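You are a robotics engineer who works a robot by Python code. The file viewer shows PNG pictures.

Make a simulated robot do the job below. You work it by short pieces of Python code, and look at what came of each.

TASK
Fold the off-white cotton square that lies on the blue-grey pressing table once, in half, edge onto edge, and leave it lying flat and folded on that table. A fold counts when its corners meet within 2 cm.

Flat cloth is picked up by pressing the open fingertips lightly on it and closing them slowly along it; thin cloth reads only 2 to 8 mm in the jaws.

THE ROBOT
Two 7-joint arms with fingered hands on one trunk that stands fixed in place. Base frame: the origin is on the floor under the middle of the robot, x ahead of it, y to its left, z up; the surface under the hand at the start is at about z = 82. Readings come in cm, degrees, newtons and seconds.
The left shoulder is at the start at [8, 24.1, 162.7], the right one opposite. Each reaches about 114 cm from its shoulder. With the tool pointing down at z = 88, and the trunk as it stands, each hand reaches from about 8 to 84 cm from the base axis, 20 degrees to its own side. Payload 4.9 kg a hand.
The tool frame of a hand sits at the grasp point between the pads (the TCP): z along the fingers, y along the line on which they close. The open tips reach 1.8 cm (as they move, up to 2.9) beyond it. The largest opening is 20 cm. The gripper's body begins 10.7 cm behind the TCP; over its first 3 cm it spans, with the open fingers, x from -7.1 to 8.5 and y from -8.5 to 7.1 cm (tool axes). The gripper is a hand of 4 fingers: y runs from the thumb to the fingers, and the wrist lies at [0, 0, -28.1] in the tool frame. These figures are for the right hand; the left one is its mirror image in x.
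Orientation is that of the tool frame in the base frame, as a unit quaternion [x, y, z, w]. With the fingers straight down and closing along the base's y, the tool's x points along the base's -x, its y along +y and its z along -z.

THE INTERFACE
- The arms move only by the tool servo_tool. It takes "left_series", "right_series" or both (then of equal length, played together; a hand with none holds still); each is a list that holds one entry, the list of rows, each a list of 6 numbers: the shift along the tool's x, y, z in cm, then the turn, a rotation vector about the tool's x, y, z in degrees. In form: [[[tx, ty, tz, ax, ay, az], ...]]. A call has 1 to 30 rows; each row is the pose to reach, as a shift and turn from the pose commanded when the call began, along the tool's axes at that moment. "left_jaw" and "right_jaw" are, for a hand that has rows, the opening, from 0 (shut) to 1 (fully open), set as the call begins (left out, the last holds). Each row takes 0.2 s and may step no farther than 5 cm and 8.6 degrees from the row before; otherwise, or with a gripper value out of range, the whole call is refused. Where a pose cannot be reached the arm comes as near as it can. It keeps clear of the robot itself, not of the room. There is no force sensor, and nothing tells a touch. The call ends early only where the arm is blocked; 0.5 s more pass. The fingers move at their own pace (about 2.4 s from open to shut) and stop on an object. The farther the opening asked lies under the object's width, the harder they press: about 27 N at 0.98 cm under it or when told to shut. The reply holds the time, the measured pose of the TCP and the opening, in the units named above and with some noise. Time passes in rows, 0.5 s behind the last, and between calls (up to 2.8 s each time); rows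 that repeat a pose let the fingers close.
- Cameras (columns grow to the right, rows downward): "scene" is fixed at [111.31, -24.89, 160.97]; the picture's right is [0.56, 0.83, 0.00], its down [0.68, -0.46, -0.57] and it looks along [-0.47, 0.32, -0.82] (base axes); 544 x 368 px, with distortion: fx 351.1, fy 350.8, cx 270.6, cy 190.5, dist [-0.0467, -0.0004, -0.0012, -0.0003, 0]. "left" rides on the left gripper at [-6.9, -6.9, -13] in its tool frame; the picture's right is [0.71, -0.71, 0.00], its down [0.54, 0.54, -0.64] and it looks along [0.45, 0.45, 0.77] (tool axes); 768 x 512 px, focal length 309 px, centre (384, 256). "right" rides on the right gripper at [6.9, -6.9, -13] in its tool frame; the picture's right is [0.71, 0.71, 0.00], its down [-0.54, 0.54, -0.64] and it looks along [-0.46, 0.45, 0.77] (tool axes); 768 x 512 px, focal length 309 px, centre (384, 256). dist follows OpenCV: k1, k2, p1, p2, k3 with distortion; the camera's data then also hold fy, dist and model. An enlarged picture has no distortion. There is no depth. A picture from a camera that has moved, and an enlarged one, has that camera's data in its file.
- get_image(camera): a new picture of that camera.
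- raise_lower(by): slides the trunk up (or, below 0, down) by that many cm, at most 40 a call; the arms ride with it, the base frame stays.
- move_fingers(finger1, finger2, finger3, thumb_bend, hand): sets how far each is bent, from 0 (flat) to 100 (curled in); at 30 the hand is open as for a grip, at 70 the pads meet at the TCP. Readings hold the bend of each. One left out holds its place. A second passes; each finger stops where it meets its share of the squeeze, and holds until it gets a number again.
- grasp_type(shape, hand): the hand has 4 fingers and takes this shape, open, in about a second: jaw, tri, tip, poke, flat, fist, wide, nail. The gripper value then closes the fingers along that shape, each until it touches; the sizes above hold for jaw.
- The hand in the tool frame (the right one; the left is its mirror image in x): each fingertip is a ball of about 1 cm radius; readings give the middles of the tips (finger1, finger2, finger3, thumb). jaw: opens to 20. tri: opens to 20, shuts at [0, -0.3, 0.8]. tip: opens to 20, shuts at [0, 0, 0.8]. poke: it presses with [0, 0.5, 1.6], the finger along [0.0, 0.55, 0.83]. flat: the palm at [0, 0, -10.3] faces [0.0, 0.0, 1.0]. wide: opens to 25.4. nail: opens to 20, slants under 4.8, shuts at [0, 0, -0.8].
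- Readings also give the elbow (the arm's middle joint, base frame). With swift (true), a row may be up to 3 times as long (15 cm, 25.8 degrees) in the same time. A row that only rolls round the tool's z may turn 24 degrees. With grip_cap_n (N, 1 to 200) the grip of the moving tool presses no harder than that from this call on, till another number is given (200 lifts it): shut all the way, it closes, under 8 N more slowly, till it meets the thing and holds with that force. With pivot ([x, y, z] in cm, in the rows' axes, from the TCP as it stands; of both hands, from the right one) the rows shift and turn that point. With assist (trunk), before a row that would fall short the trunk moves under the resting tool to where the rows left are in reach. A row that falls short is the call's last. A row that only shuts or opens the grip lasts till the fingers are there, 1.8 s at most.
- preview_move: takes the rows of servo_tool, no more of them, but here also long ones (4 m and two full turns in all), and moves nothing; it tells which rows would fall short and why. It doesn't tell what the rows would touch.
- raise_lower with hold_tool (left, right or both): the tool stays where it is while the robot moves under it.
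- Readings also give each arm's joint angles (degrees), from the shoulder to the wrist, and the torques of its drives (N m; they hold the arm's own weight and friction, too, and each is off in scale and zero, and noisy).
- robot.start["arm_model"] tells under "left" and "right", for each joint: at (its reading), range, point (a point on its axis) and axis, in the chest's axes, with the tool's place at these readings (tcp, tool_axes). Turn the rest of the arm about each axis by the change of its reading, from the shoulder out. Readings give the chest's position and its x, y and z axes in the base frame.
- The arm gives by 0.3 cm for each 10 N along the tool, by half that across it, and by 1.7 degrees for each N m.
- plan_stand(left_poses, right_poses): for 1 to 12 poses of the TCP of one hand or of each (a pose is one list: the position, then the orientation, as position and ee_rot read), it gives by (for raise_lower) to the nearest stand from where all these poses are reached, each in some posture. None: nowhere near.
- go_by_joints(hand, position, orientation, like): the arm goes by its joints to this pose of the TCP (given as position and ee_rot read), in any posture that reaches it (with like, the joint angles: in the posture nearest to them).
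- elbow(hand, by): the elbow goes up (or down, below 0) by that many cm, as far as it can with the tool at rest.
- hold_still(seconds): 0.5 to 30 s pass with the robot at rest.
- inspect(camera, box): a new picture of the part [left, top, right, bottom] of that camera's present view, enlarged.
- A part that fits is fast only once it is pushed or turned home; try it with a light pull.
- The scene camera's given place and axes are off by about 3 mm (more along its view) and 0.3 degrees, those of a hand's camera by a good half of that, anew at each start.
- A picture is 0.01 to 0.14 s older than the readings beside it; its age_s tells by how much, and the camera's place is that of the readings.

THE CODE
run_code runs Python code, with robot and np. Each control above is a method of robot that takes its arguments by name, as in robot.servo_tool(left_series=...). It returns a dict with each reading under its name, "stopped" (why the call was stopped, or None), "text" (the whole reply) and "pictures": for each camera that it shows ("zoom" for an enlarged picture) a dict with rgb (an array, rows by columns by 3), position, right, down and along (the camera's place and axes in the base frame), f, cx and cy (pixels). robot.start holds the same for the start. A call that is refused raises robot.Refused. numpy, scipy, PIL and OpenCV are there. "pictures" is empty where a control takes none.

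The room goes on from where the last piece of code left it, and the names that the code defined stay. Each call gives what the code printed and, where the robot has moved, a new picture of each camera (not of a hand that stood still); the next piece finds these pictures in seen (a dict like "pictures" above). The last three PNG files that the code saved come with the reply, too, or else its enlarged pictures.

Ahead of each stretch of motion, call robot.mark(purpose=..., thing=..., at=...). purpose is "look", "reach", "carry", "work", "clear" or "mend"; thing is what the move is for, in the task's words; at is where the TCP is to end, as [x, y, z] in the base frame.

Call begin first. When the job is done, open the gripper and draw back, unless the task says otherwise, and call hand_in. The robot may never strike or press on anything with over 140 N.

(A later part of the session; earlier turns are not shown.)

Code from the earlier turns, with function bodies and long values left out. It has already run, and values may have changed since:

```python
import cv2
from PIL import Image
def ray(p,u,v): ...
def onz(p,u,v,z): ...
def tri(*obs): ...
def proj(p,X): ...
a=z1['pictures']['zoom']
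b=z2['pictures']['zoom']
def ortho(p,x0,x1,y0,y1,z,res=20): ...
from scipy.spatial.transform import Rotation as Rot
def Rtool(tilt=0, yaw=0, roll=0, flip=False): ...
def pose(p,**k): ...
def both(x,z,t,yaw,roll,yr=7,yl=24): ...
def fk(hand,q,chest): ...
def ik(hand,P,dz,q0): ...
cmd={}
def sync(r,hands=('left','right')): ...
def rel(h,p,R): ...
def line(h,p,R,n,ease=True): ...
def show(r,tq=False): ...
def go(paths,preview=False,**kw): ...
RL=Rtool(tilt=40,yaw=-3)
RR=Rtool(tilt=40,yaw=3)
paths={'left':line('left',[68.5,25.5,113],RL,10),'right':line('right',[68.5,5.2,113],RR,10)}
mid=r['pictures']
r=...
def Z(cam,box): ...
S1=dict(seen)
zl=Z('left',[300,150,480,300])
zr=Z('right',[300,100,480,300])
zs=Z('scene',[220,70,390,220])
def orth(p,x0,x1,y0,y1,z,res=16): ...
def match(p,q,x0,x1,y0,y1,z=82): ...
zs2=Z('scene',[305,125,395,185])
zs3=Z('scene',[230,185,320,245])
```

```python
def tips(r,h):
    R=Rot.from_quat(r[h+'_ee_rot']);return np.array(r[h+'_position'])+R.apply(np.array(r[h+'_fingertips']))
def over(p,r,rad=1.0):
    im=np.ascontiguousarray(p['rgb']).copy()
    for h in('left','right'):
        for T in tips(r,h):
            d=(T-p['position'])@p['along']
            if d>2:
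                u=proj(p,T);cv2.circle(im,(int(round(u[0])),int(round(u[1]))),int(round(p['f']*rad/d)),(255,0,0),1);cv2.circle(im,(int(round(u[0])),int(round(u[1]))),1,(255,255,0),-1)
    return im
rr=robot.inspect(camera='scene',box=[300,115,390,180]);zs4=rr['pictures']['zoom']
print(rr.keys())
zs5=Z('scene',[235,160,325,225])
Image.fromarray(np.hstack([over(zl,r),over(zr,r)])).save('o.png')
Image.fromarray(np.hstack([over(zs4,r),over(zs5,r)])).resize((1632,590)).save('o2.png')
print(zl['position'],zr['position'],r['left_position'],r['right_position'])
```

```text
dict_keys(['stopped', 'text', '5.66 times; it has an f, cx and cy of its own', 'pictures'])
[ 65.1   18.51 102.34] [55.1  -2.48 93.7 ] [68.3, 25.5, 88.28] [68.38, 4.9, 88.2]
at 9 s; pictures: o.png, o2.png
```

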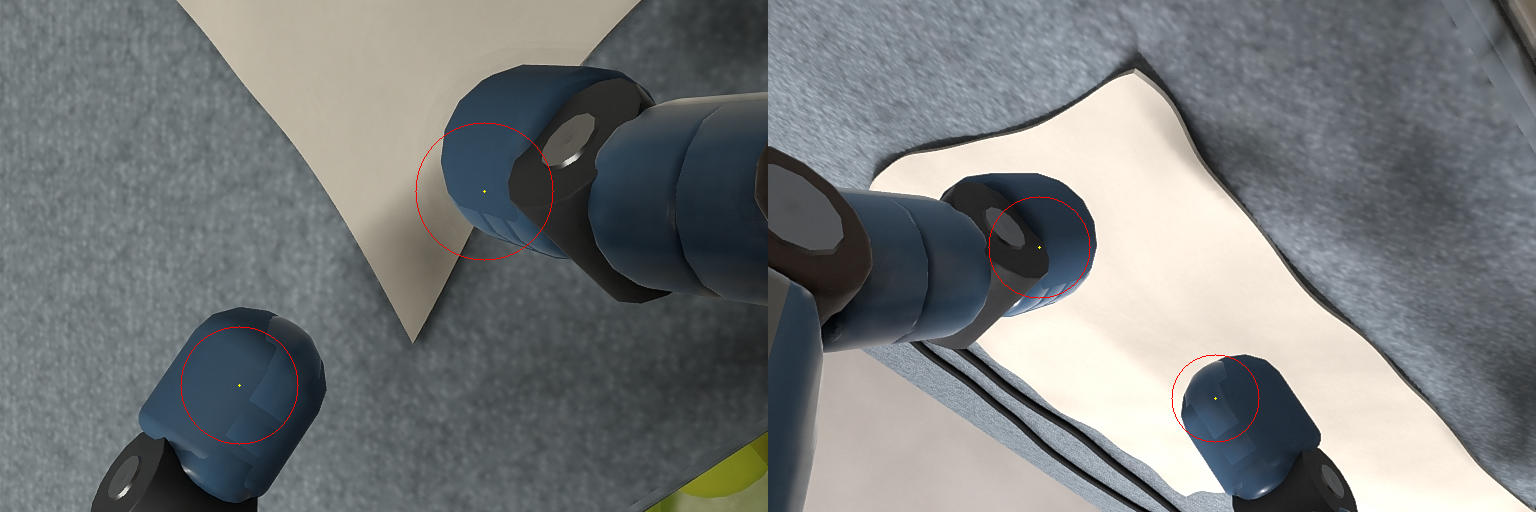

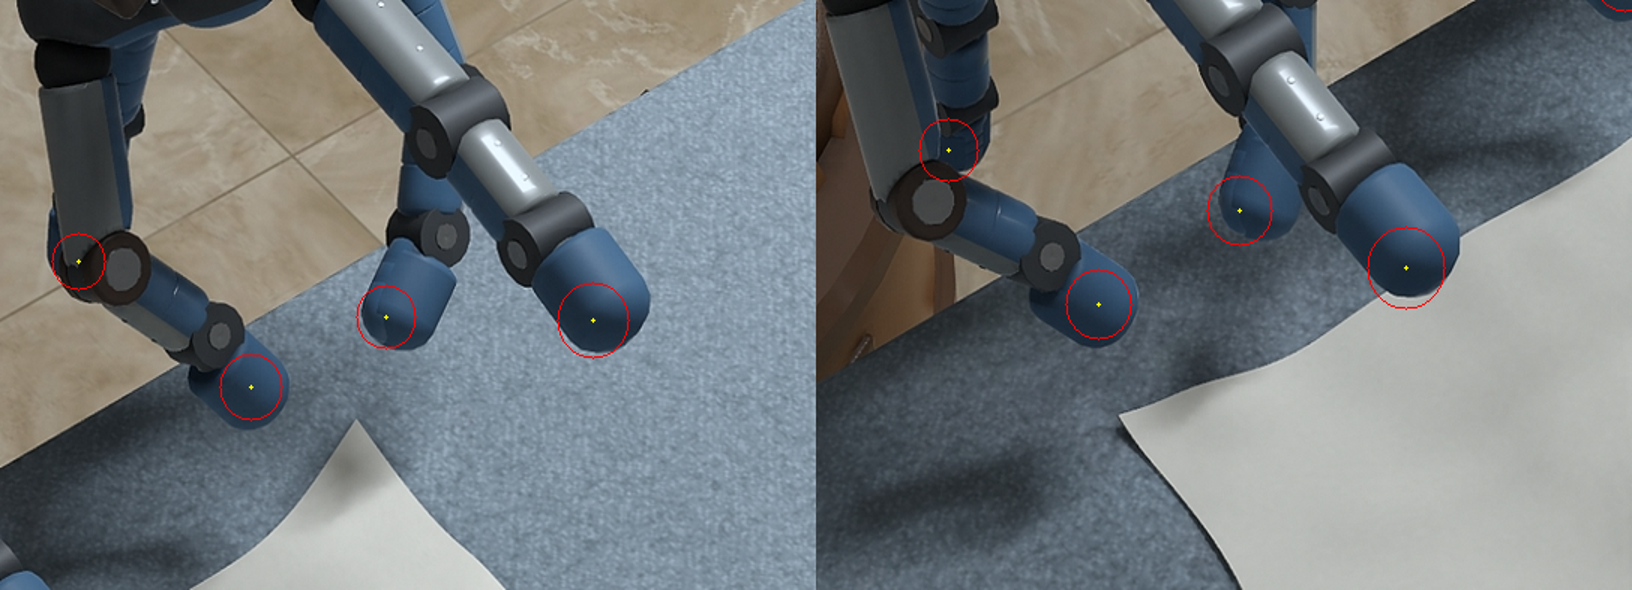

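```python
sync(r)
RL=Rtool(tilt=40,yaw=-2);RR=Rtool(tilt=40,yaw=2)
gL=np.array([70.8,24.85,83.7]);gR=np.array([71.15,5.35,83.7])
def down(h,g,R):
    pl=line(h,g+[0,0,0.9],R,4)
    return pl+[(g+[0,0,dz],R) for dz in (0.55,0.25,0)]
robot.mark(purpose='reach',thing='off-white cotton square, near corners',at=list(map(float,gR)))
r=go({'left':down('left',gL,RL),'right':down('right',gR,RR)})
show(r,True)
print(tips(r,'left'),tips(r,'right'))
zl=Z('left',[300,150,480,300]);zr=Z('right',[300,130,480,300]);zs=Z('scene',[250,140,370,225])
```

```text
t 10.5 stopped None
left [70.85, 24.75, 83.76] err [ 0.05 -0.1   0.06] [-0.38 -0.13  0.03] gap 3.53 tips [[-14.56, 0.01, -1.37], [-0.08, 2.66, 0.76], [14.61, 0.0, -1.37], [-0.01, -2.72, 0.76]] bend [0.0, 63.0, 0.0, 63.0]
   q [6.6, 1.0, -5.1, 112.0, 2.7, -72.7, 86.7] tq [-0.98, 13.3, 1.08, 11.32, 0.18, 0.57, -0.11]
right [71.09, 5.42, 83.84] err [-0.06  0.07  0.14] [-0.13 -0.24  0.39] gap 3.57 tips [[14.3, 0.05, -1.17], [-0.04, 2.7, 0.77], [-14.45, 0.02, -1.03], [0.05, -2.63, 0.81]] bend [0.0, 63.0, 0.0, 63.0]
   q [-44.8, 12.0, 14.1, 98.9, -21.3, -74.3, -63.3] tq [0.94, 18.14, -1.95, 8.12, -0.67, 0.38, -0.23]
[[81.09 24.48 94.19]
 [71.49 27.39 83.21]
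 [58.8  25.11 75.39]
 [71.25 22.01 83.2 ]] [[59.43  4.96 75.5 ]
 [71.51  8.14 83.27]
 [81.44  5.9  93.96]
 [71.68  2.81 83.2 ]]
at 10 s; pictures: scene, right, left, 043_zoom.png, 044_zoom.png, 045_zoom.png
```

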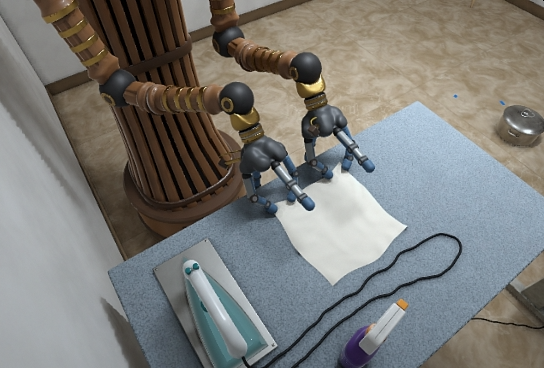

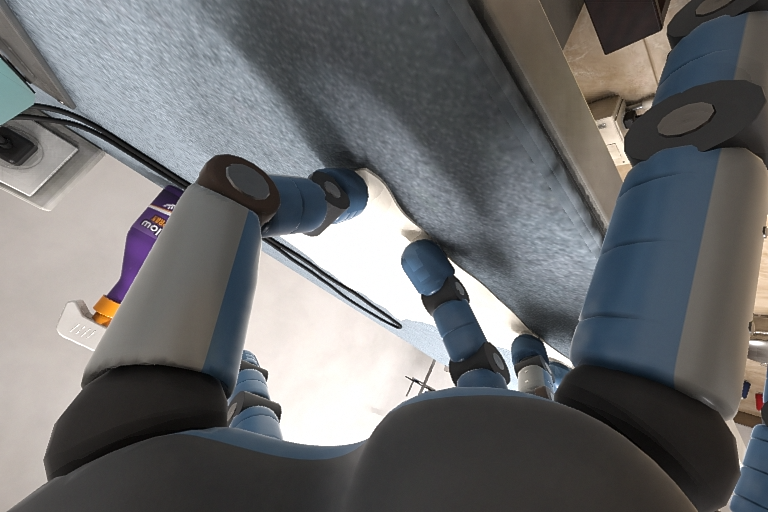

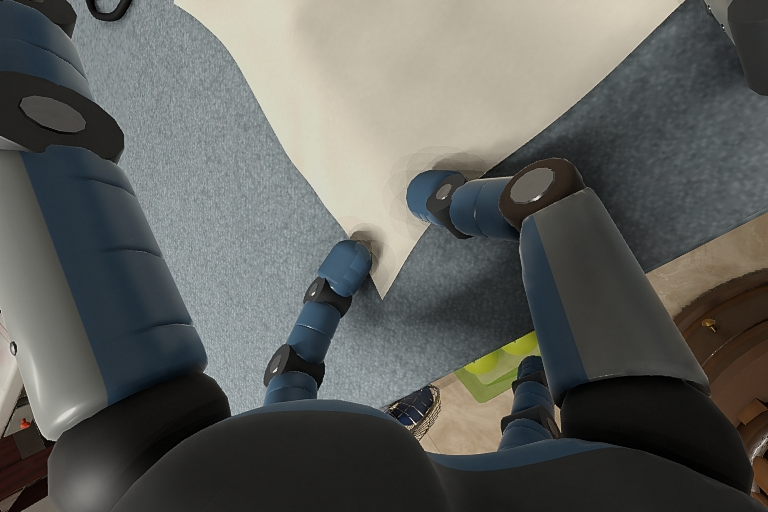

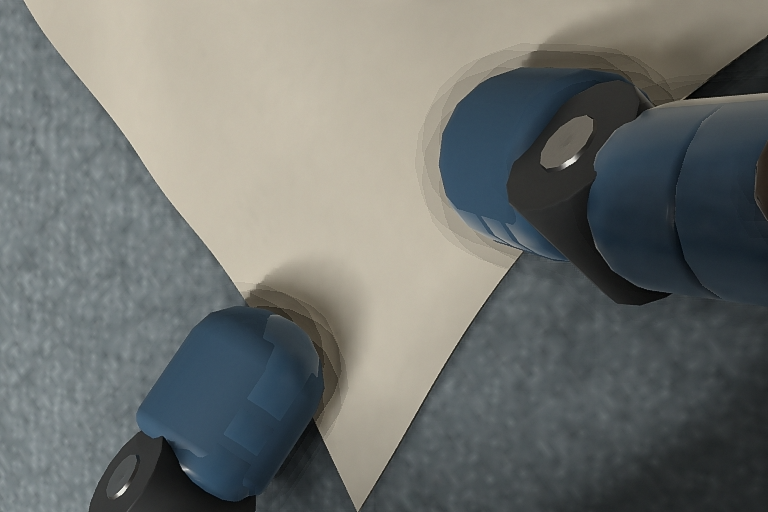

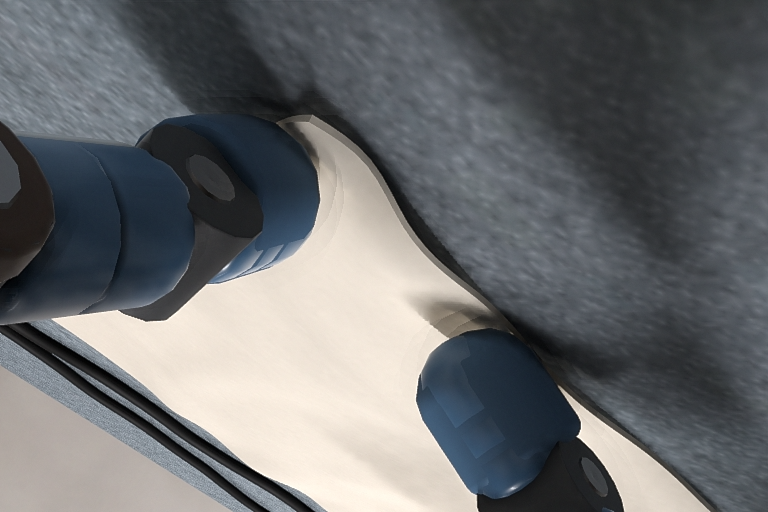

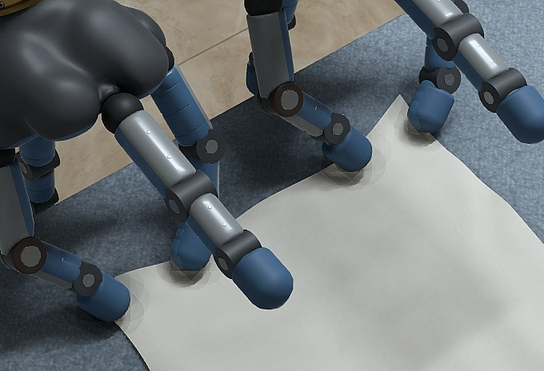

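```python
def shift(h,ds,R=None):
    p0,R0=cmd[h];return [(p0+np.array(d,float),R0) for d in ds]
fr=[0.2,0.45,0.7,0.9,1,1]
robot.mark(purpose='reach',thing='off-white cotton square, near corners',at=list(map(float,gR+[0,1.3,-0.1])))
r=go({'left':shift('left',[[0,-1.3*f,-0.1] for f in fr]),'right':shift('right',[[0,1.3*f,-0.1] for f in fr])},left_jaw=0,right_jaw=0,grip_cap_n=6)
show(r,True)
print(tips(r,'left'),tips(r,'right'))
zl=Z('left',[300,150,480,300]);zr=Z('right',[300,130,480,300]);zs=Z('scene',[250,140,370,225])
```

```text
t 12.2 stopped None
left [70.81, 23.37, 83.99] err [ 0.01 -0.18  0.39] [-0.35 -0.38 -0.08] gap 0.0 tips [[-14.56, 0.01, -1.37], [-0.19, 0.78, 1.12], [14.61, 0.0, -1.37], [0.03, -1.08, 1.02]] bend [0.0, 69.0, 0.0, 70.0]
   q [5.8, 1.0, -5.8, 112.1, 1.6, -72.6, 88.3] tq [-0.91, 10.51, 2.51, 8.17, -0.12, -0.1, -0.07]
right [70.88, 6.7, 84.07] err [-0.27  0.05  0.47] [ 0.01 -0.24  0.32] gap 0.01 tips [[14.22, -0.04, -0.93], [-0.15, 0.88, 1.26], [-14.16, 0.05, -1.02], [0.02, -0.91, 1.26]] bend [0.0, 68.0, 0.0, 70.0]
   q [-45.3, 12.9, 13.6, 97.9, -22.0, -74.7, -62.2] tq [0.47, 16.31, -1.76, 4.62, 0.41, 0.17, -0.17]
[[81.01 23.07 94.47]
 [71.71 24.11 83.26]
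 [58.8  23.76 75.57]
 [71.41 22.26 83.2 ]] [[59.44  6.2  75.59]
 [71.77  7.62 83.21]
 [81.02  7.16 94.  ]
 [71.71  5.82 83.1 ]]
at 14 s; pictures: scene, right, left, 048_zoom.png, 049_zoom.png, 050_zoom.png
```

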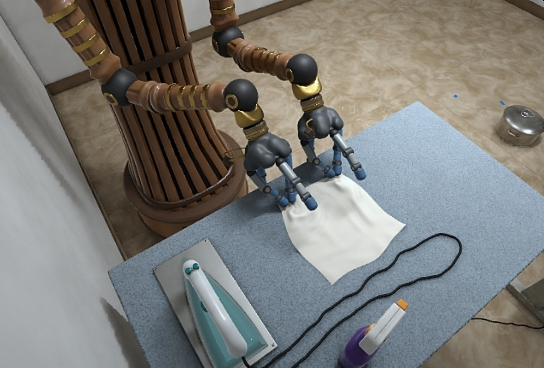

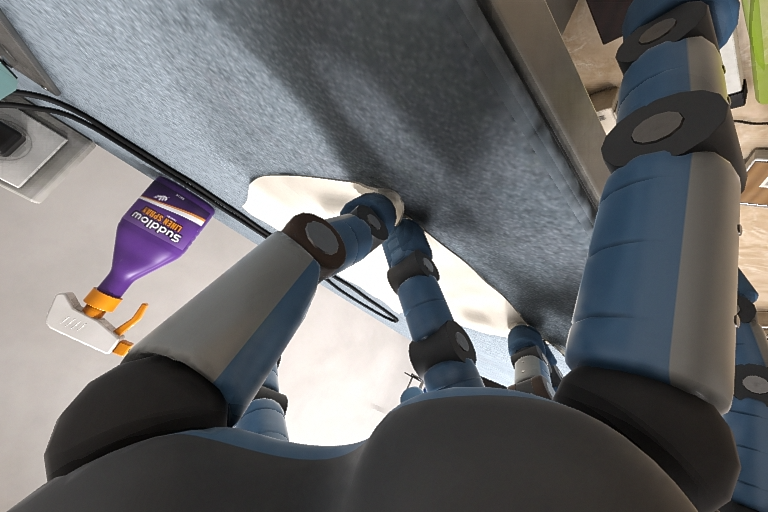

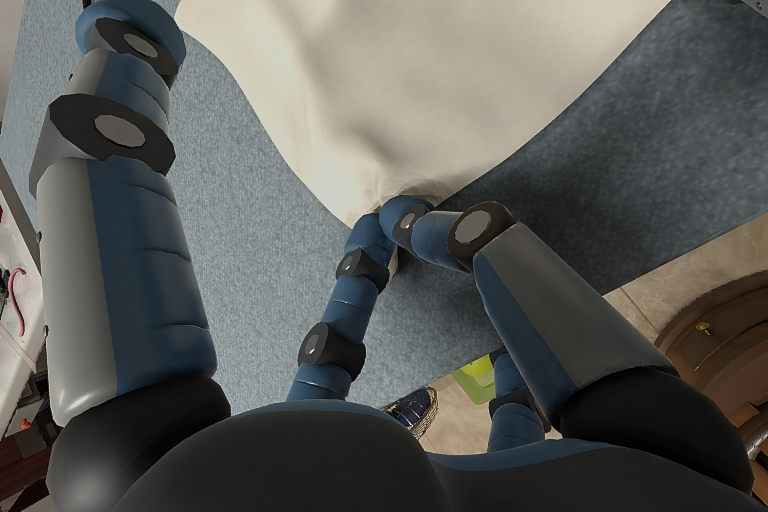

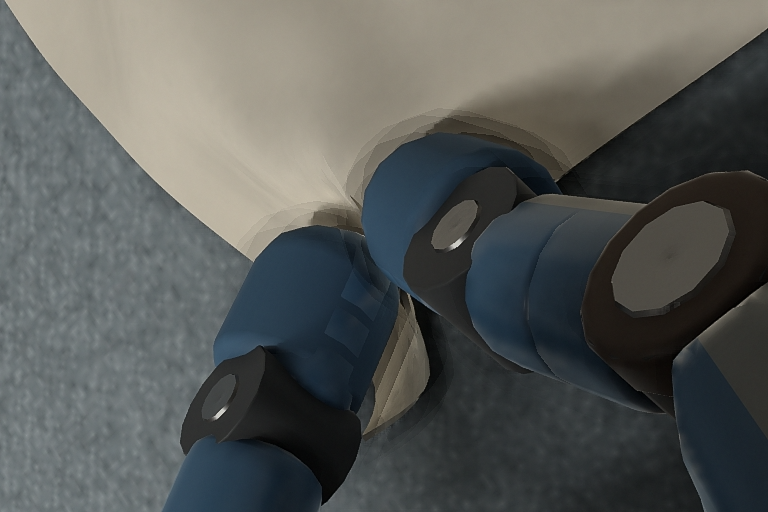

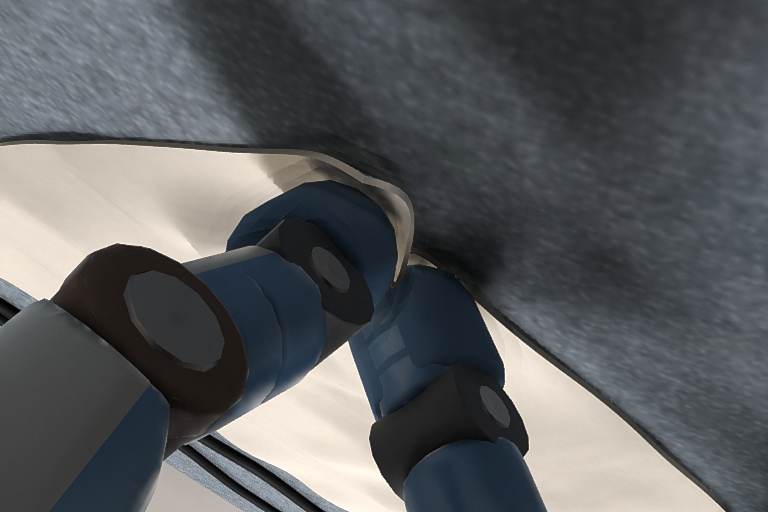

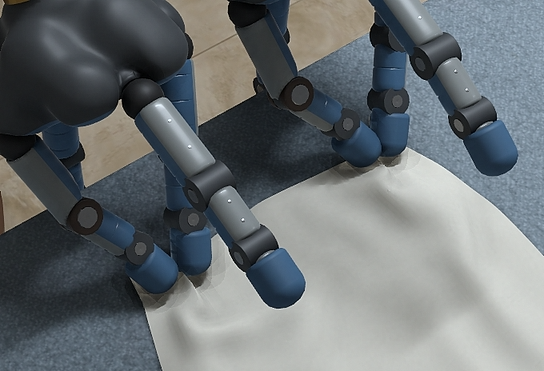

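```python
robot.mark(purpose='work',thing='off-white cotton square, lift the near edge',at=[68.5,6.65,88])
ds=[[0,0,0.6],[-0.2,0,1.4],[-0.7,0,2.4],[-1.5,0,3.4],[-2.5,0,4.2]]
r=go({'left':shift('left',ds),'right':shift('right',ds)})
show(r,True)
zl=Z('left',[300,150,480,300]);zr=Z('right',[300,130,480,300]);zs=Z('scene',[250,140,420,290])
```

```text
t 16.5 stopped None
left [68.49, 23.49, 88.06] err [ 0.19 -0.06  0.26] [-0.28 -0.24  0.07] gap 0.0 tips [[-13.04, 0.01, -0.14], [-0.18, 0.67, 0.88], [12.9, -0.03, -0.09], [-0.04, -0.42, 0.68]] bend [16.0, 70.0, 17.0, 70.0]
   q [5.7, -0.2, -5.7, 119.7, 1.4, -79.0, 88.4] tq [-1.72, 15.27, 0.87, 13.24, 0.21, 1.42, -0.1]
right [68.75, 6.97, 88.2] err [0.1  0.32 0.4 ] [ 0.34 -0.34  0.44] gap 0.01 tips [[13.05, -0.06, -0.2], [0.01, 1.09, 1.44], [-13.06, 0.02, -0.18], [0.0, -0.67, 1.15]] bend [16.0, 65.0, 16.0, 70.0]
   q [-46.2, 12.0, 12.4, 105.2, -22.0, -81.0, -62.6] tq [0.69, 20.3, -2.15, 9.84, -1.22, 1.34, -0.25]
at 18 s; pictures: scene, right, left, 053_zoom.png, 054_zoom.png, 055_zoom.png
```

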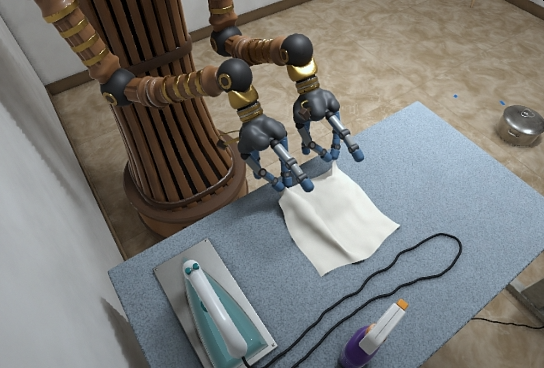

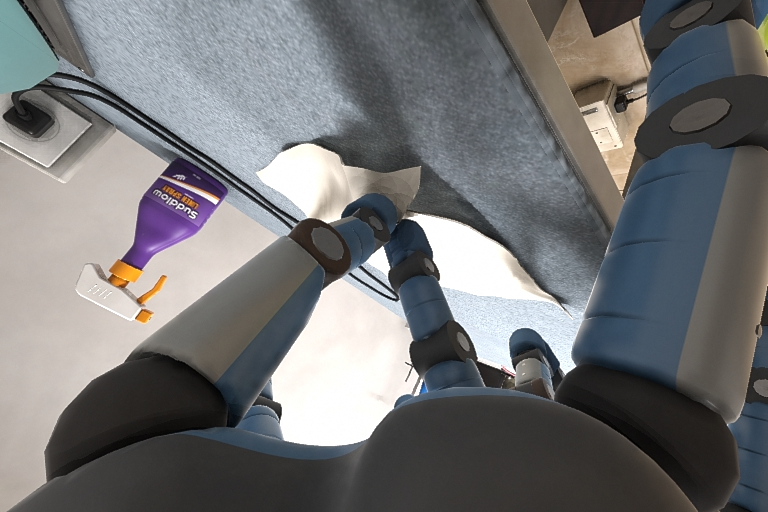

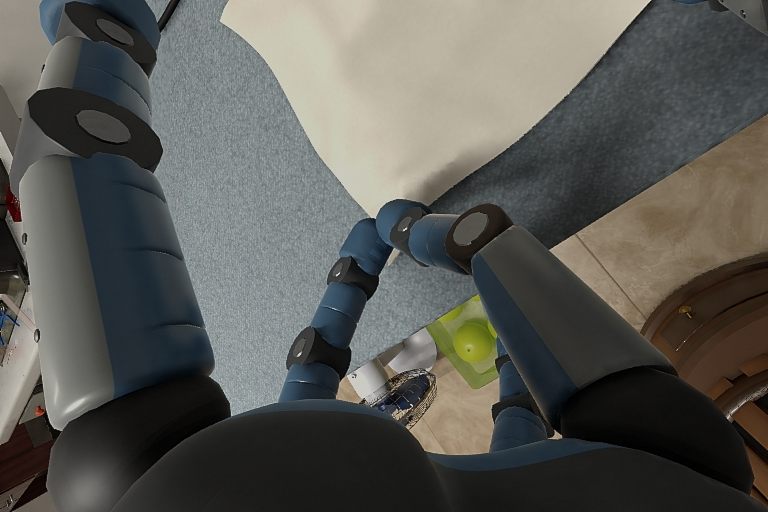

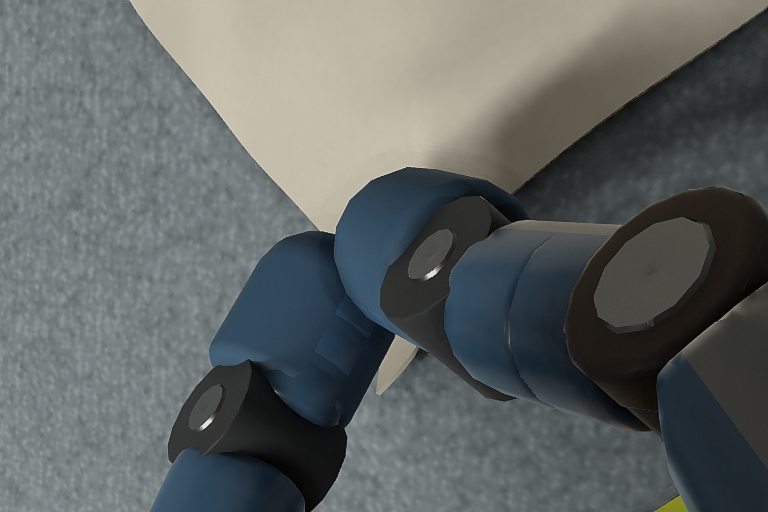

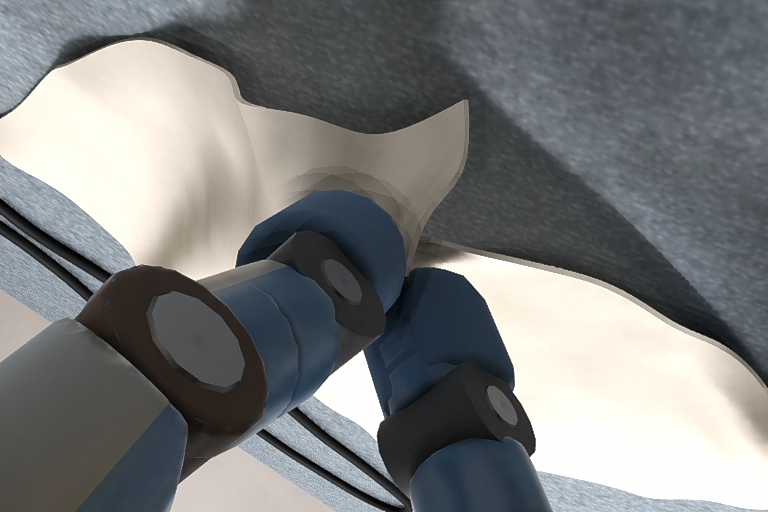

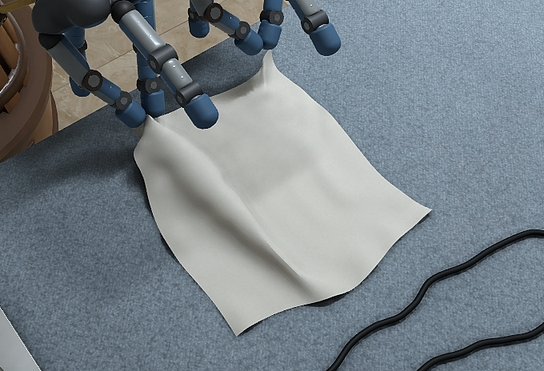

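```python
S2=dict(seen)
zs=Z('scene',[295,135,365,195]);zr=Z('right',[480,240,600,340]);zl=Z('left',[280,60,620,290])
Image.fromarray(np.hstack([ortho(zs,63,78,15,32,82.3,36),ortho(S2['left'],63,78,15,32,82.3,36)])).save('o.png')
Image.fromarray(zs['rgb']).save('o2.png');Image.fromarray(zr['rgb']).save('o3.png')
```

```text
at 20 s; pictures: o.png, o2.png, o3.png
```

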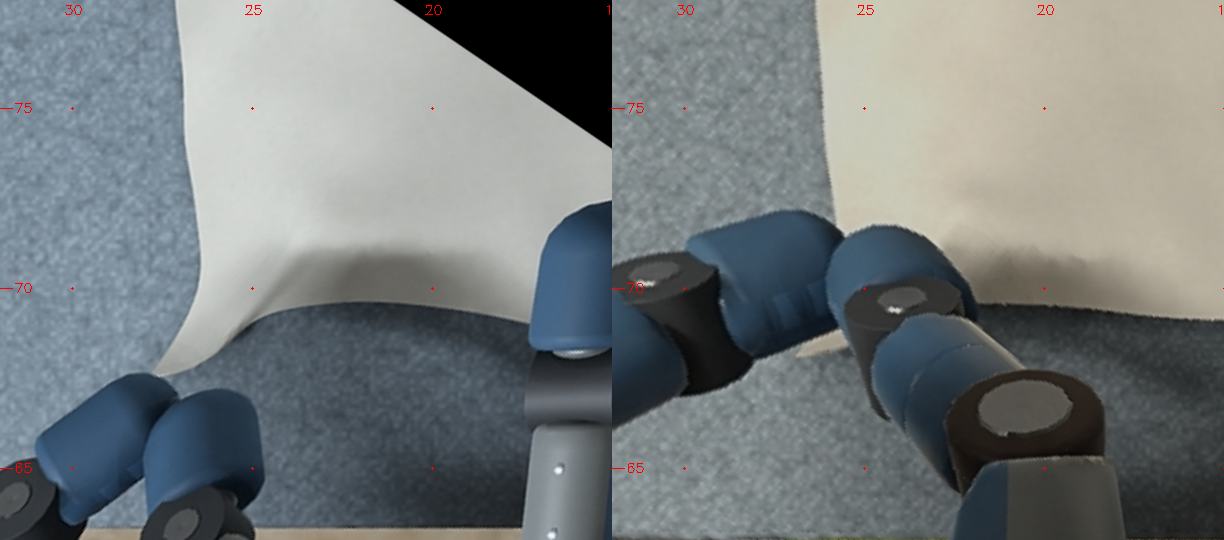

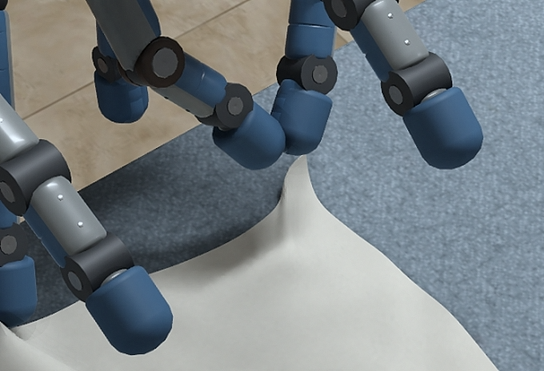

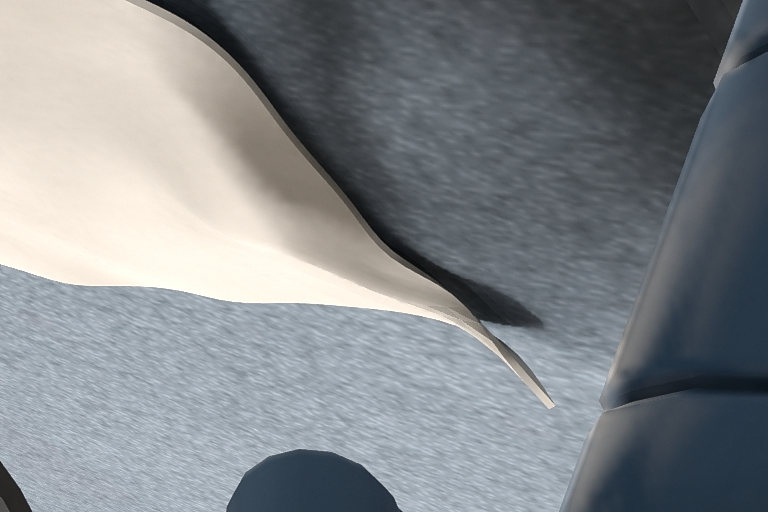

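```python
zl=Z('left',[340,190,440,290])
print('tip',tri((zs,303,155),(zr,553,406)),proj(zl,tri((zs,303,155),(zr,553,406))[0]))
def epi(p,pts,q,curve):
    # for points of p, nearest ray along a polyline of q
    curve=np.array(curve,float);t=np.linspace(0,len(curve)-1,400)
    C=np.c_[np.interp(t,range(len(curve)),curve[:,0]),np.interp(t,range(len(curve)),curve[:,1])]
    for u in pts:
        res=[tri((p,*u),(q,*c)) for c in C]
        e=[np.linalg.norm(np.cross(X-ray(p,*u)[0],ray(p,*u)[1])) for X,_ in res]
        i=int(np.argmin(e));print(u,C[i].round(),res[i][0],round(e[i],3))
near_s=[(303,155),(292,162),(285,175),(283,195),(275,211),(255,227),(225,244),(190,259),(150,268)]
side_s=[(303,155),(308,170),(312,188),(322,207),(340,222),(370,243),(405,278),(450,315)]
print('near');epi(zr,[(520,362),(485,322),(450,292),(385,245),(330,175),(280,120),(240,68),(180,22)],zs,near_s)
print('side');epi(zr,[(520,372),(490,348),(450,322),(380,310),(240,302),(150,288)],zs,side_s)
zs6=Z('scene',[255,170,325,235]);zr2=Z('right',[340,150,460,250])
Image.fromarray(zl['rgb']).save('o.png');Image.fromarray(zs6['rgb']).save('o2.png');Image.fromarray(zr2['rgb']).save('o3.png')
```

```text
tip (array([68.05, 27.14, 83.1 ]), [0.01, 0.01]) [337.3  409.31]
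near
(520, 362) [287. 171.] [68.25 26.06 82.84] 0.002
(485, 322) [284. 188.] [68.72 25.53 82.44] 0.004
(450, 292) [279. 202.] [69.14 24.96 82.22] 0.002
(385, 245) [260. 223.] [69.58 23.43 82.22] 0.004
(330, 175) [222. 245.] [69.55 21.24 82.12] 0.003
(280, 120) [187. 260.] [69.37 19.28 82.27] 0.0
(240, 68) [150. 268.] [68.95 17.43 82.53] 0.031
(180, 22) [150. 268.] [69.34 16.88 82.6 ] 0.523
side
(520, 372) [308. 171.] [68.66 27.03 82.64] 0.001
(490, 348) [311. 183.] [69.17 26.83 82.36] 0.003
(450, 322) [318. 199.] [69.9  26.69 82.03] 0.003
(380, 310) [334. 217.] [71.15 26.6  82.04] 0.002
(240, 302) [382. 255.] [74.12 26.87 82.19] 0.003
(150, 288) [414. 286.] [76.28 26.93 82.16] 0.001
at 24 s; pictures: o.png, o2.png, o3.png
```

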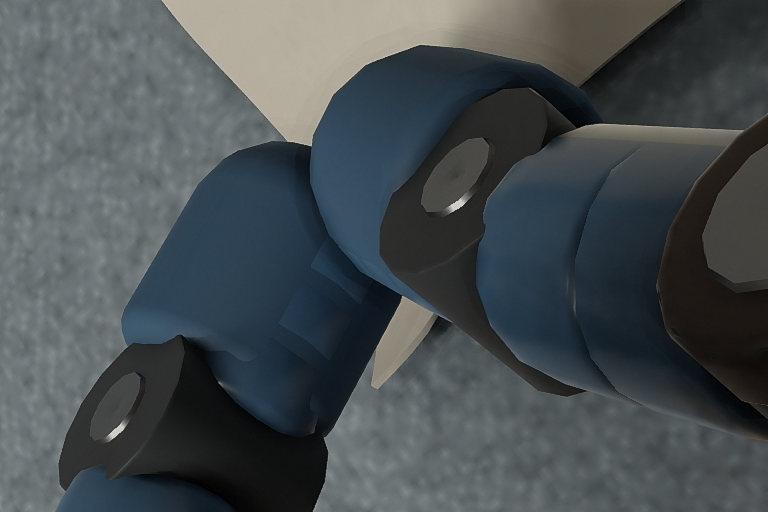

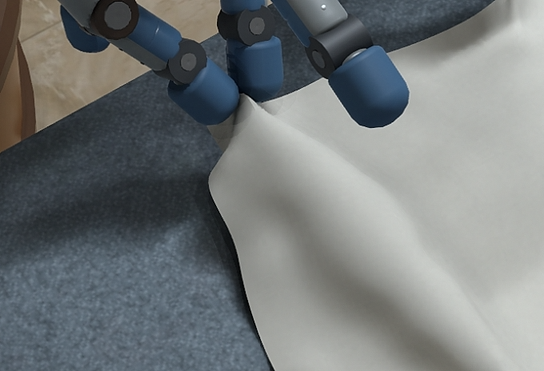

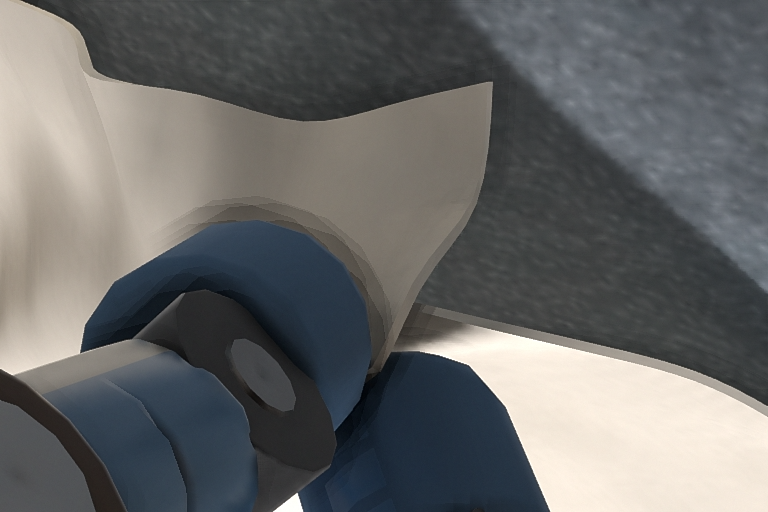

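```python
def spheres(h,p,R,op):
    m=1 if h=='right' else -1
    S=[((4.3,0,-13.5),2.8),((-4.3,0,-13.5),2.8),((0,4.3,-13.5),2.8),((0,-4.3,-13.5),2.8),((0,0,-14.5),5.6),((0,0,-20),4),((0,0,-24),4.5),((0,0,-28),5.5),((6.9*m,-6.9,-13),2.4)]
    rk=5.9+0.22*op
    for sg in(1,-1):
        ch=np.array([(0,5.3*sg,-10.7),(0,rk*sg,-4.5),(0,(1+op/2)*sg,0.8)])
        ch2=np.array([(5.3*sg,0,-10.7),(10.5*sg,0,-5.5),(14.3*sg,0,-1)])
        for c in(ch,ch2):
            for i in range(2):
                for t in np.linspace(0,1,5):S.append((c[i]*(1-t)+c[i+1]*t,1.3))
    return R.apply(np.array([x for x,_ in S],float))+p,np.array([x for _,x in S])
def clear(L,Rr,opl=0,opr=0):
    A_,ra=spheres('left',*L,opl);B_,rb=spheres('right',*Rr,opr)
    return round(float((np.linalg.norm(A_[:,None]-B_[None],axis=2)-ra[:,None]-rb[None]).min()),2)
print(clear(cmd['left'],cmd['right']))
pinR=cmd['right'][0]+cmd['right'][1].apply([0,0,1.2]);print(pinR)
for yw,ro in((14,5),(12,10),(15,12)):
    R_=Rtool(tilt=40,yaw=yw,roll=ro);pR=pinR+[0,-0.3,0]-R_.apply([0,0,1.2])
    for yl in(-2,-5):
        Rl=Rtool(tilt=40,yaw=yl)
        print(yw,ro,yl,clear((np.array([70.6,22.15,83.7]),Rl),(pR,R_),5.2),clear((np.array([70.6,21.45,83.7]),Rl),(pR,R_),2),clear((np.array([68.6,21.45,87.7]),Rl),(pR,R_),0))
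```

```text
2.72
[69.42  6.68 86.88]
14 5 -2 3.24 2.77 2.38
14 5 -5 3.45 3.09 2.49
12 10 -2 3.61 3.11 2.66
12 10 -5 3.82 3.43 2.78
15 12 -2 4.06 3.55 3.13
15 12 -5 4.28 3.87 3.26
at 24 s; pictures: none, as the robot has not moved
```

```python
RR=Rtool(tilt=40,yaw=12,roll=5);pR=pinR+[0,-0.3,0]-RR.apply([0,0,1.2])
gL=np.array([70.6,22.15,83.65]);RL=Rtool(tilt=40,yaw=-2)
pl=line('left',gL+[0,0,0.9],RL,5)+[(gL+[0,0,dz],RL) for dz in (0.5,0.2,0)]
pr=line('right',pR,RR,4)+[(pR,RR)]*4
robot.mark(purpose='mend',thing='off-white cotton square, grip the left near corner again',at=list(map(float,gL)))
r=go({'left':pl,'right':pr},left_jaw=0.26)
show(r,True)
print(tips(r,'left'),tips(r,'right'))
zl=Z('left',[280,130,500,320]);zs=Z('scene',[250,140,370,225])
```

```text
t 27.0 stopped None
left [70.78, 21.93, 83.78] err [ 0.18 -0.22  0.13] [-0.32 -0.23  0.18] gap 5.17 tips [[-14.56, 0.02, -1.32], [0.0, 3.55, 0.81], [14.47, 0.0, -1.28], [-0.05, -3.57, 0.82]] bend [0.0, 60.0, 0.0, 60.0]
   q [4.7, 0.7, -6.6, 112.6, 0.3, -72.8, 90.1] tq [-1.28, 15.43, 1.38, 13.47, 0.15, 1.48, 0.03]
right [68.57, 6.6, 88.31] err [-0.1   0.46  0.53] [ 0.26 -0.49  0.27] gap 0.01 tips [[13.16, 0.01, -0.35], [0.01, 1.09, 1.44], [-13.06, 0.02, -0.18], [0.0, -0.67, 1.15]] bend [16.0, 65.0, 16.0, 70.0]
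   q [-42.8, 8.5, 13.9, 109.0, -9.1, -75.6, -73.4] tq [0.73, 18.65, -1.89, 10.04, -0.74, 1.59, -0.2]
[[81.04 21.68 94.19]
 [71.42 25.46 83.14]
 [58.91 22.26 75.41]
 [71.23 18.34 83.21]] [[58.57  5.18 79.87]
 [69.24  7.96 87.33]
 [78.16  7.93 97.08]
 [69.44  6.19 87.39]]
at 27 s; pictures: scene, right, left, 064_zoom.png, 065_zoom.png
```

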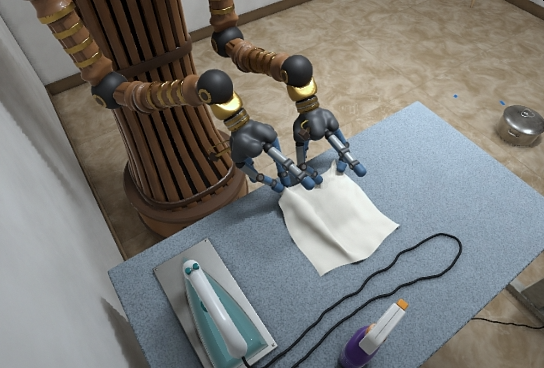

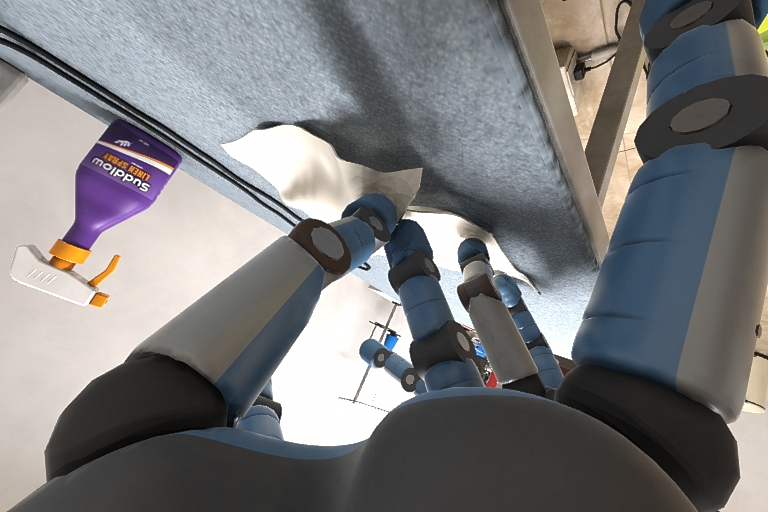

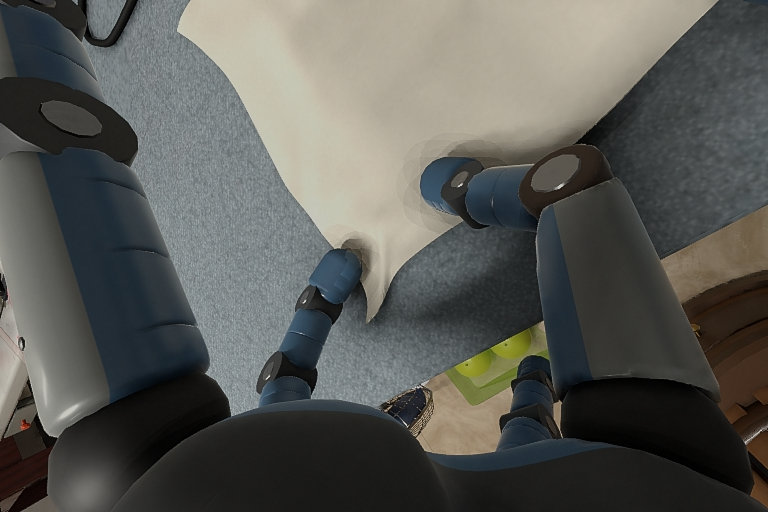

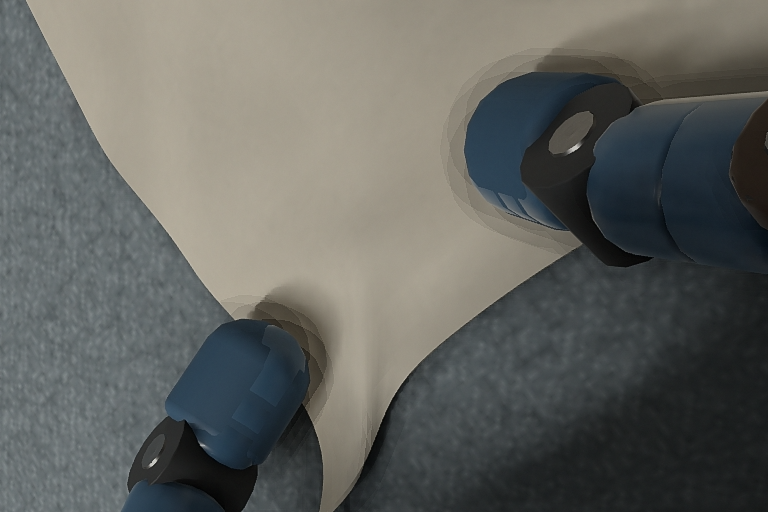

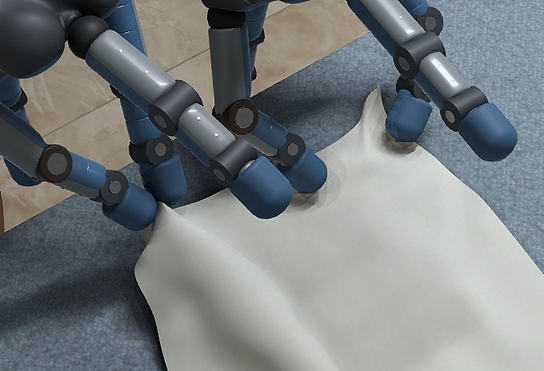

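```python
r=go({'left':shift('left',[[0,0,-0.2]])})
show(r,True)
if r['left_joint torques'][3]<12.8:
    fr=[0.2,0.45,0.7,0.9,1,1,1]
    r=go({'left':shift('left',[[0,-0.5*f,0] for f in fr])},left_jaw=0,grip_cap_n=6)
    show(r,True)
zl=Z('left',[280,130,500,320]);zs=Z('scene',[250,140,370,225]);zr=Z('right',[430,200,560,310])
```

```text
t 27.4 stopped None
left [70.71, 21.98, 83.78] err [ 0.11 -0.17  0.33] [-0.13 -0.39  0.  ] gap 5.17 tips [[-14.56, 0.02, -1.32], [0.0, 3.55, 0.81], [14.47, 0.0, -1.28], [-0.05, -3.57, 0.82]] bend [0.0, 60.0, 0.0, 60.0]
   q [4.7, 0.6, -6.5, 112.5, 0.3, -72.6, 90.0] tq [-0.97, 14.79, 1.13, 11.84, 0.25, 1.18, -0.09]
right [68.56, 6.6, 88.32] err [-0.11  0.46  0.54] [ 0.26 -0.49  0.27] gap 0.01 tips [[13.16, 0.01, -0.35], [0.01, 1.09, 1.44], [-13.06, 0.02, -0.18], [0.0, -0.67, 1.15]] bend [16.0, 65.0, 16.0, 70.0]
   q [-42.8, 8.5, 13.9, 109.0, -9.1, -75.6, -73.4] tq [0.69, 17.85, -1.8, 10.24, -0.62, 1.76, -0.24]
t 29.3 stopped None
left [70.59, 21.56, 83.97] err [-0.01 -0.09  0.52] [-0.32 -0.38  0.18] gap 0.0 tips [[-14.56, 0.02, -1.32], [-0.14, 1.25, 0.96], [14.47, 0.0, -1.28], [-0.01, -0.92, 1.05]] bend [0.0, 68.0, 0.0, 70.0]
   q [4.3, 0.7, -6.8, 112.5, -0.1, -72.6, 90.7] tq [-1.27, 12.65, 1.36, 11.49, 0.04, 0.79, -0.04]
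right [68.54, 6.6, 88.34] err [-0.13  0.46  0.56] [ 0.26 -0.49  0.27] gap 0.01 tips [[13.16, 0.01, -0.35], [0.01, 1.09, 1.44], [-13.06, 0.02, -0.18], [0.0, -0.67, 1.15]] bend [16.0, 65.0, 16.0, 70.0]
   q [-42.8, 8.5, 13.9, 108.9, -9.1, -75.6, -73.4] tq [1.02, 18.3, -1.72, 10.06, -0.67, 1.76, -0.24]
at 29 s; pictures: scene, left, 069_zoom.png, 070_zoom.png, 071_zoom.png
```

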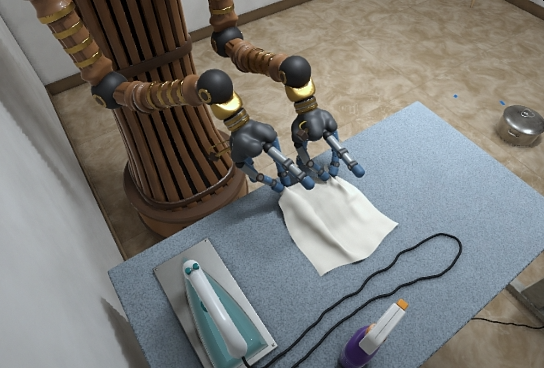

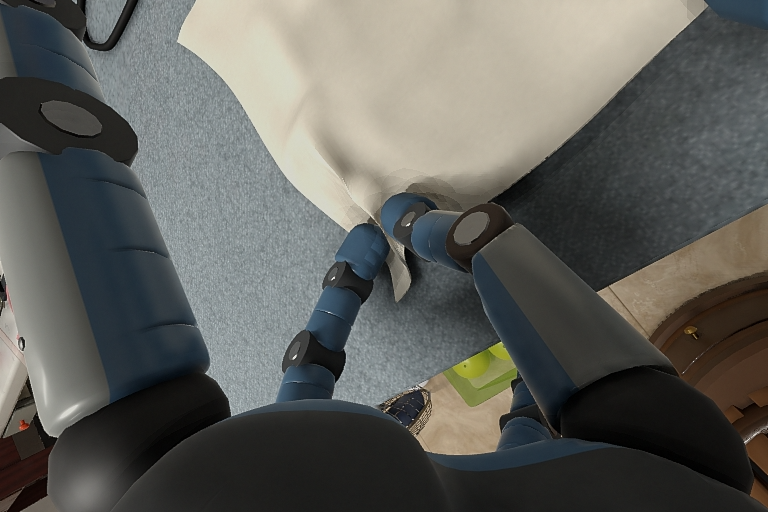

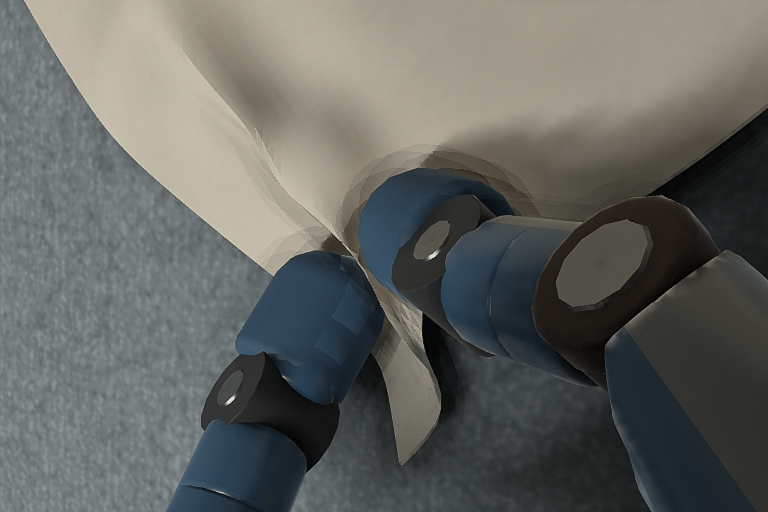

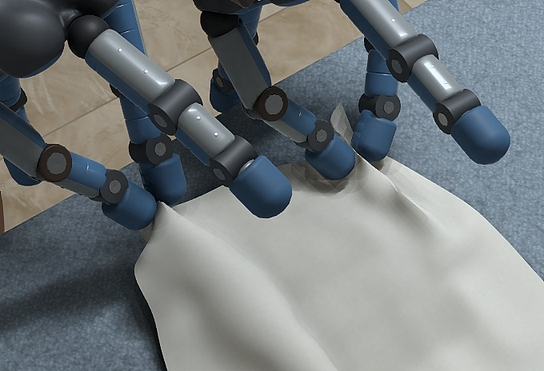

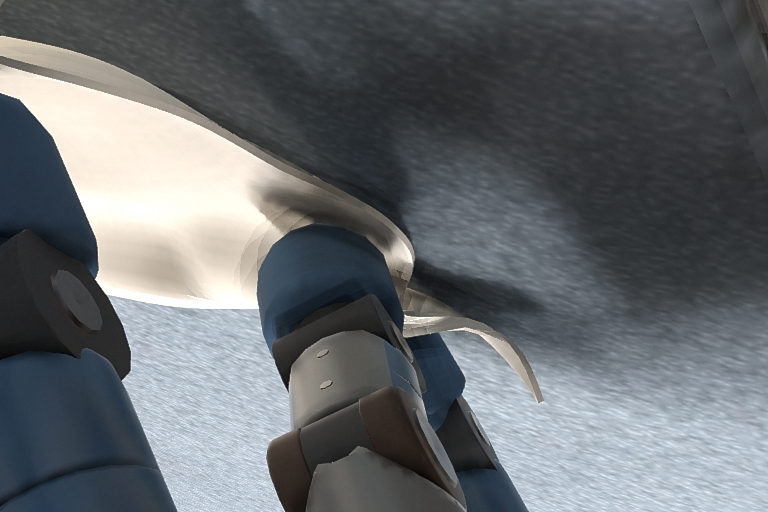

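```python
def meas_off(r):
    return {h:np.array(r[h+'_position'])-cmd[h][0] for h in cmd}
PZ=np.array([0,0,1.15])
def at(pin,**k):
    R=Rtool(**k);return (np.array(pin,float)-R.apply(PZ),R)
off={'left':np.array([0.1,-0.1,0.2]),'right':np.array([-0.1,0.45,0.5])}
def atc(h,pin,**k):
    p,R=at(pin,**k);return (p-off[h],R)
pl=[atc('left',[71.3,21.7,83.8],tilt=40,yaw=-2),atc('left',[71.0,21.7,84.7],tilt=40,yaw=-3,roll=-1),atc('left',[70.3,21.8,85.7],tilt=40,yaw=-5,roll=-2),atc('left',[69.3,21.9,86.5],tilt=40,yaw=-7,roll=-3),atc('left',[68,22,87],tilt=40,yaw=-8,roll=-4),atc('left',[66.8,22,87.2],tilt=40,yaw=-8,roll=-4)]
pr=[atc('right',[x,y,87.3],tilt=40,yaw=yw,roll=5) for x,y,yw in((69.3,7.05,12),(69.3,7.05,12),(69.1,7.0,11),(68.6,6.9,10),(67.7,6.85,9),(66.6,6.8,8))]
print([clear(l,q) for l,q in zip(pl,pr)])
robot.mark(purpose='work',thing='off-white cotton square, lift the near edge and draw the cloth closer',at=list(map(float,pr[-1][0])))
r=go({'left':pl,'right':pr})
show(r,True)
zl=Z('left',[280,130,500,320]);zs=Z('scene',[240,130,410,280]);zr=Z('right',[330,130,600,330])
```

```text
[2.77, 2.82, 2.96, 3.08, 3.22, 3.19]
t 31.0 stopped None
left [66.01, 22.32, 87.93] err [0.04 0.06 0.06] [-0.28 -0.31  0.23] gap 0.0 tips [[-13.11, 0.04, -0.16], [-0.09, 1.18, 1.17], [13.13, 0.01, -0.22], [0.07, -0.78, 1.07]] bend [15.0, 67.0, 16.0, 70.0]
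   q [7.1, -3.0, -3.9, 122.3, 10.5, -79.6, 82.1] tq [-1.58, 13.17, 1.14, 12.95, 0.49, 1.34, -0.1]
right [66.05, 6.48, 88.06] err [0.08 0.31 0.39] [ 0.16 -0.16  0.34] gap 0.01 tips [[13.16, 0.01, -0.35], [0.01, 1.09, 1.44], [-13.06, 0.02, -0.18], [0.0, -0.67, 1.15]] bend [16.0, 65.0, 16.0, 70.0]
   q [-44.7, 6.4, 12.4, 111.6, -13.3, -78.0, -66.5] tq [1.01, 17.59, -1.59, 9.8, -0.88, 1.53, -0.25]
at 31 s; pictures: scene, right, left, 074_zoom.png, 075_zoom.png, 076_zoom.png
```

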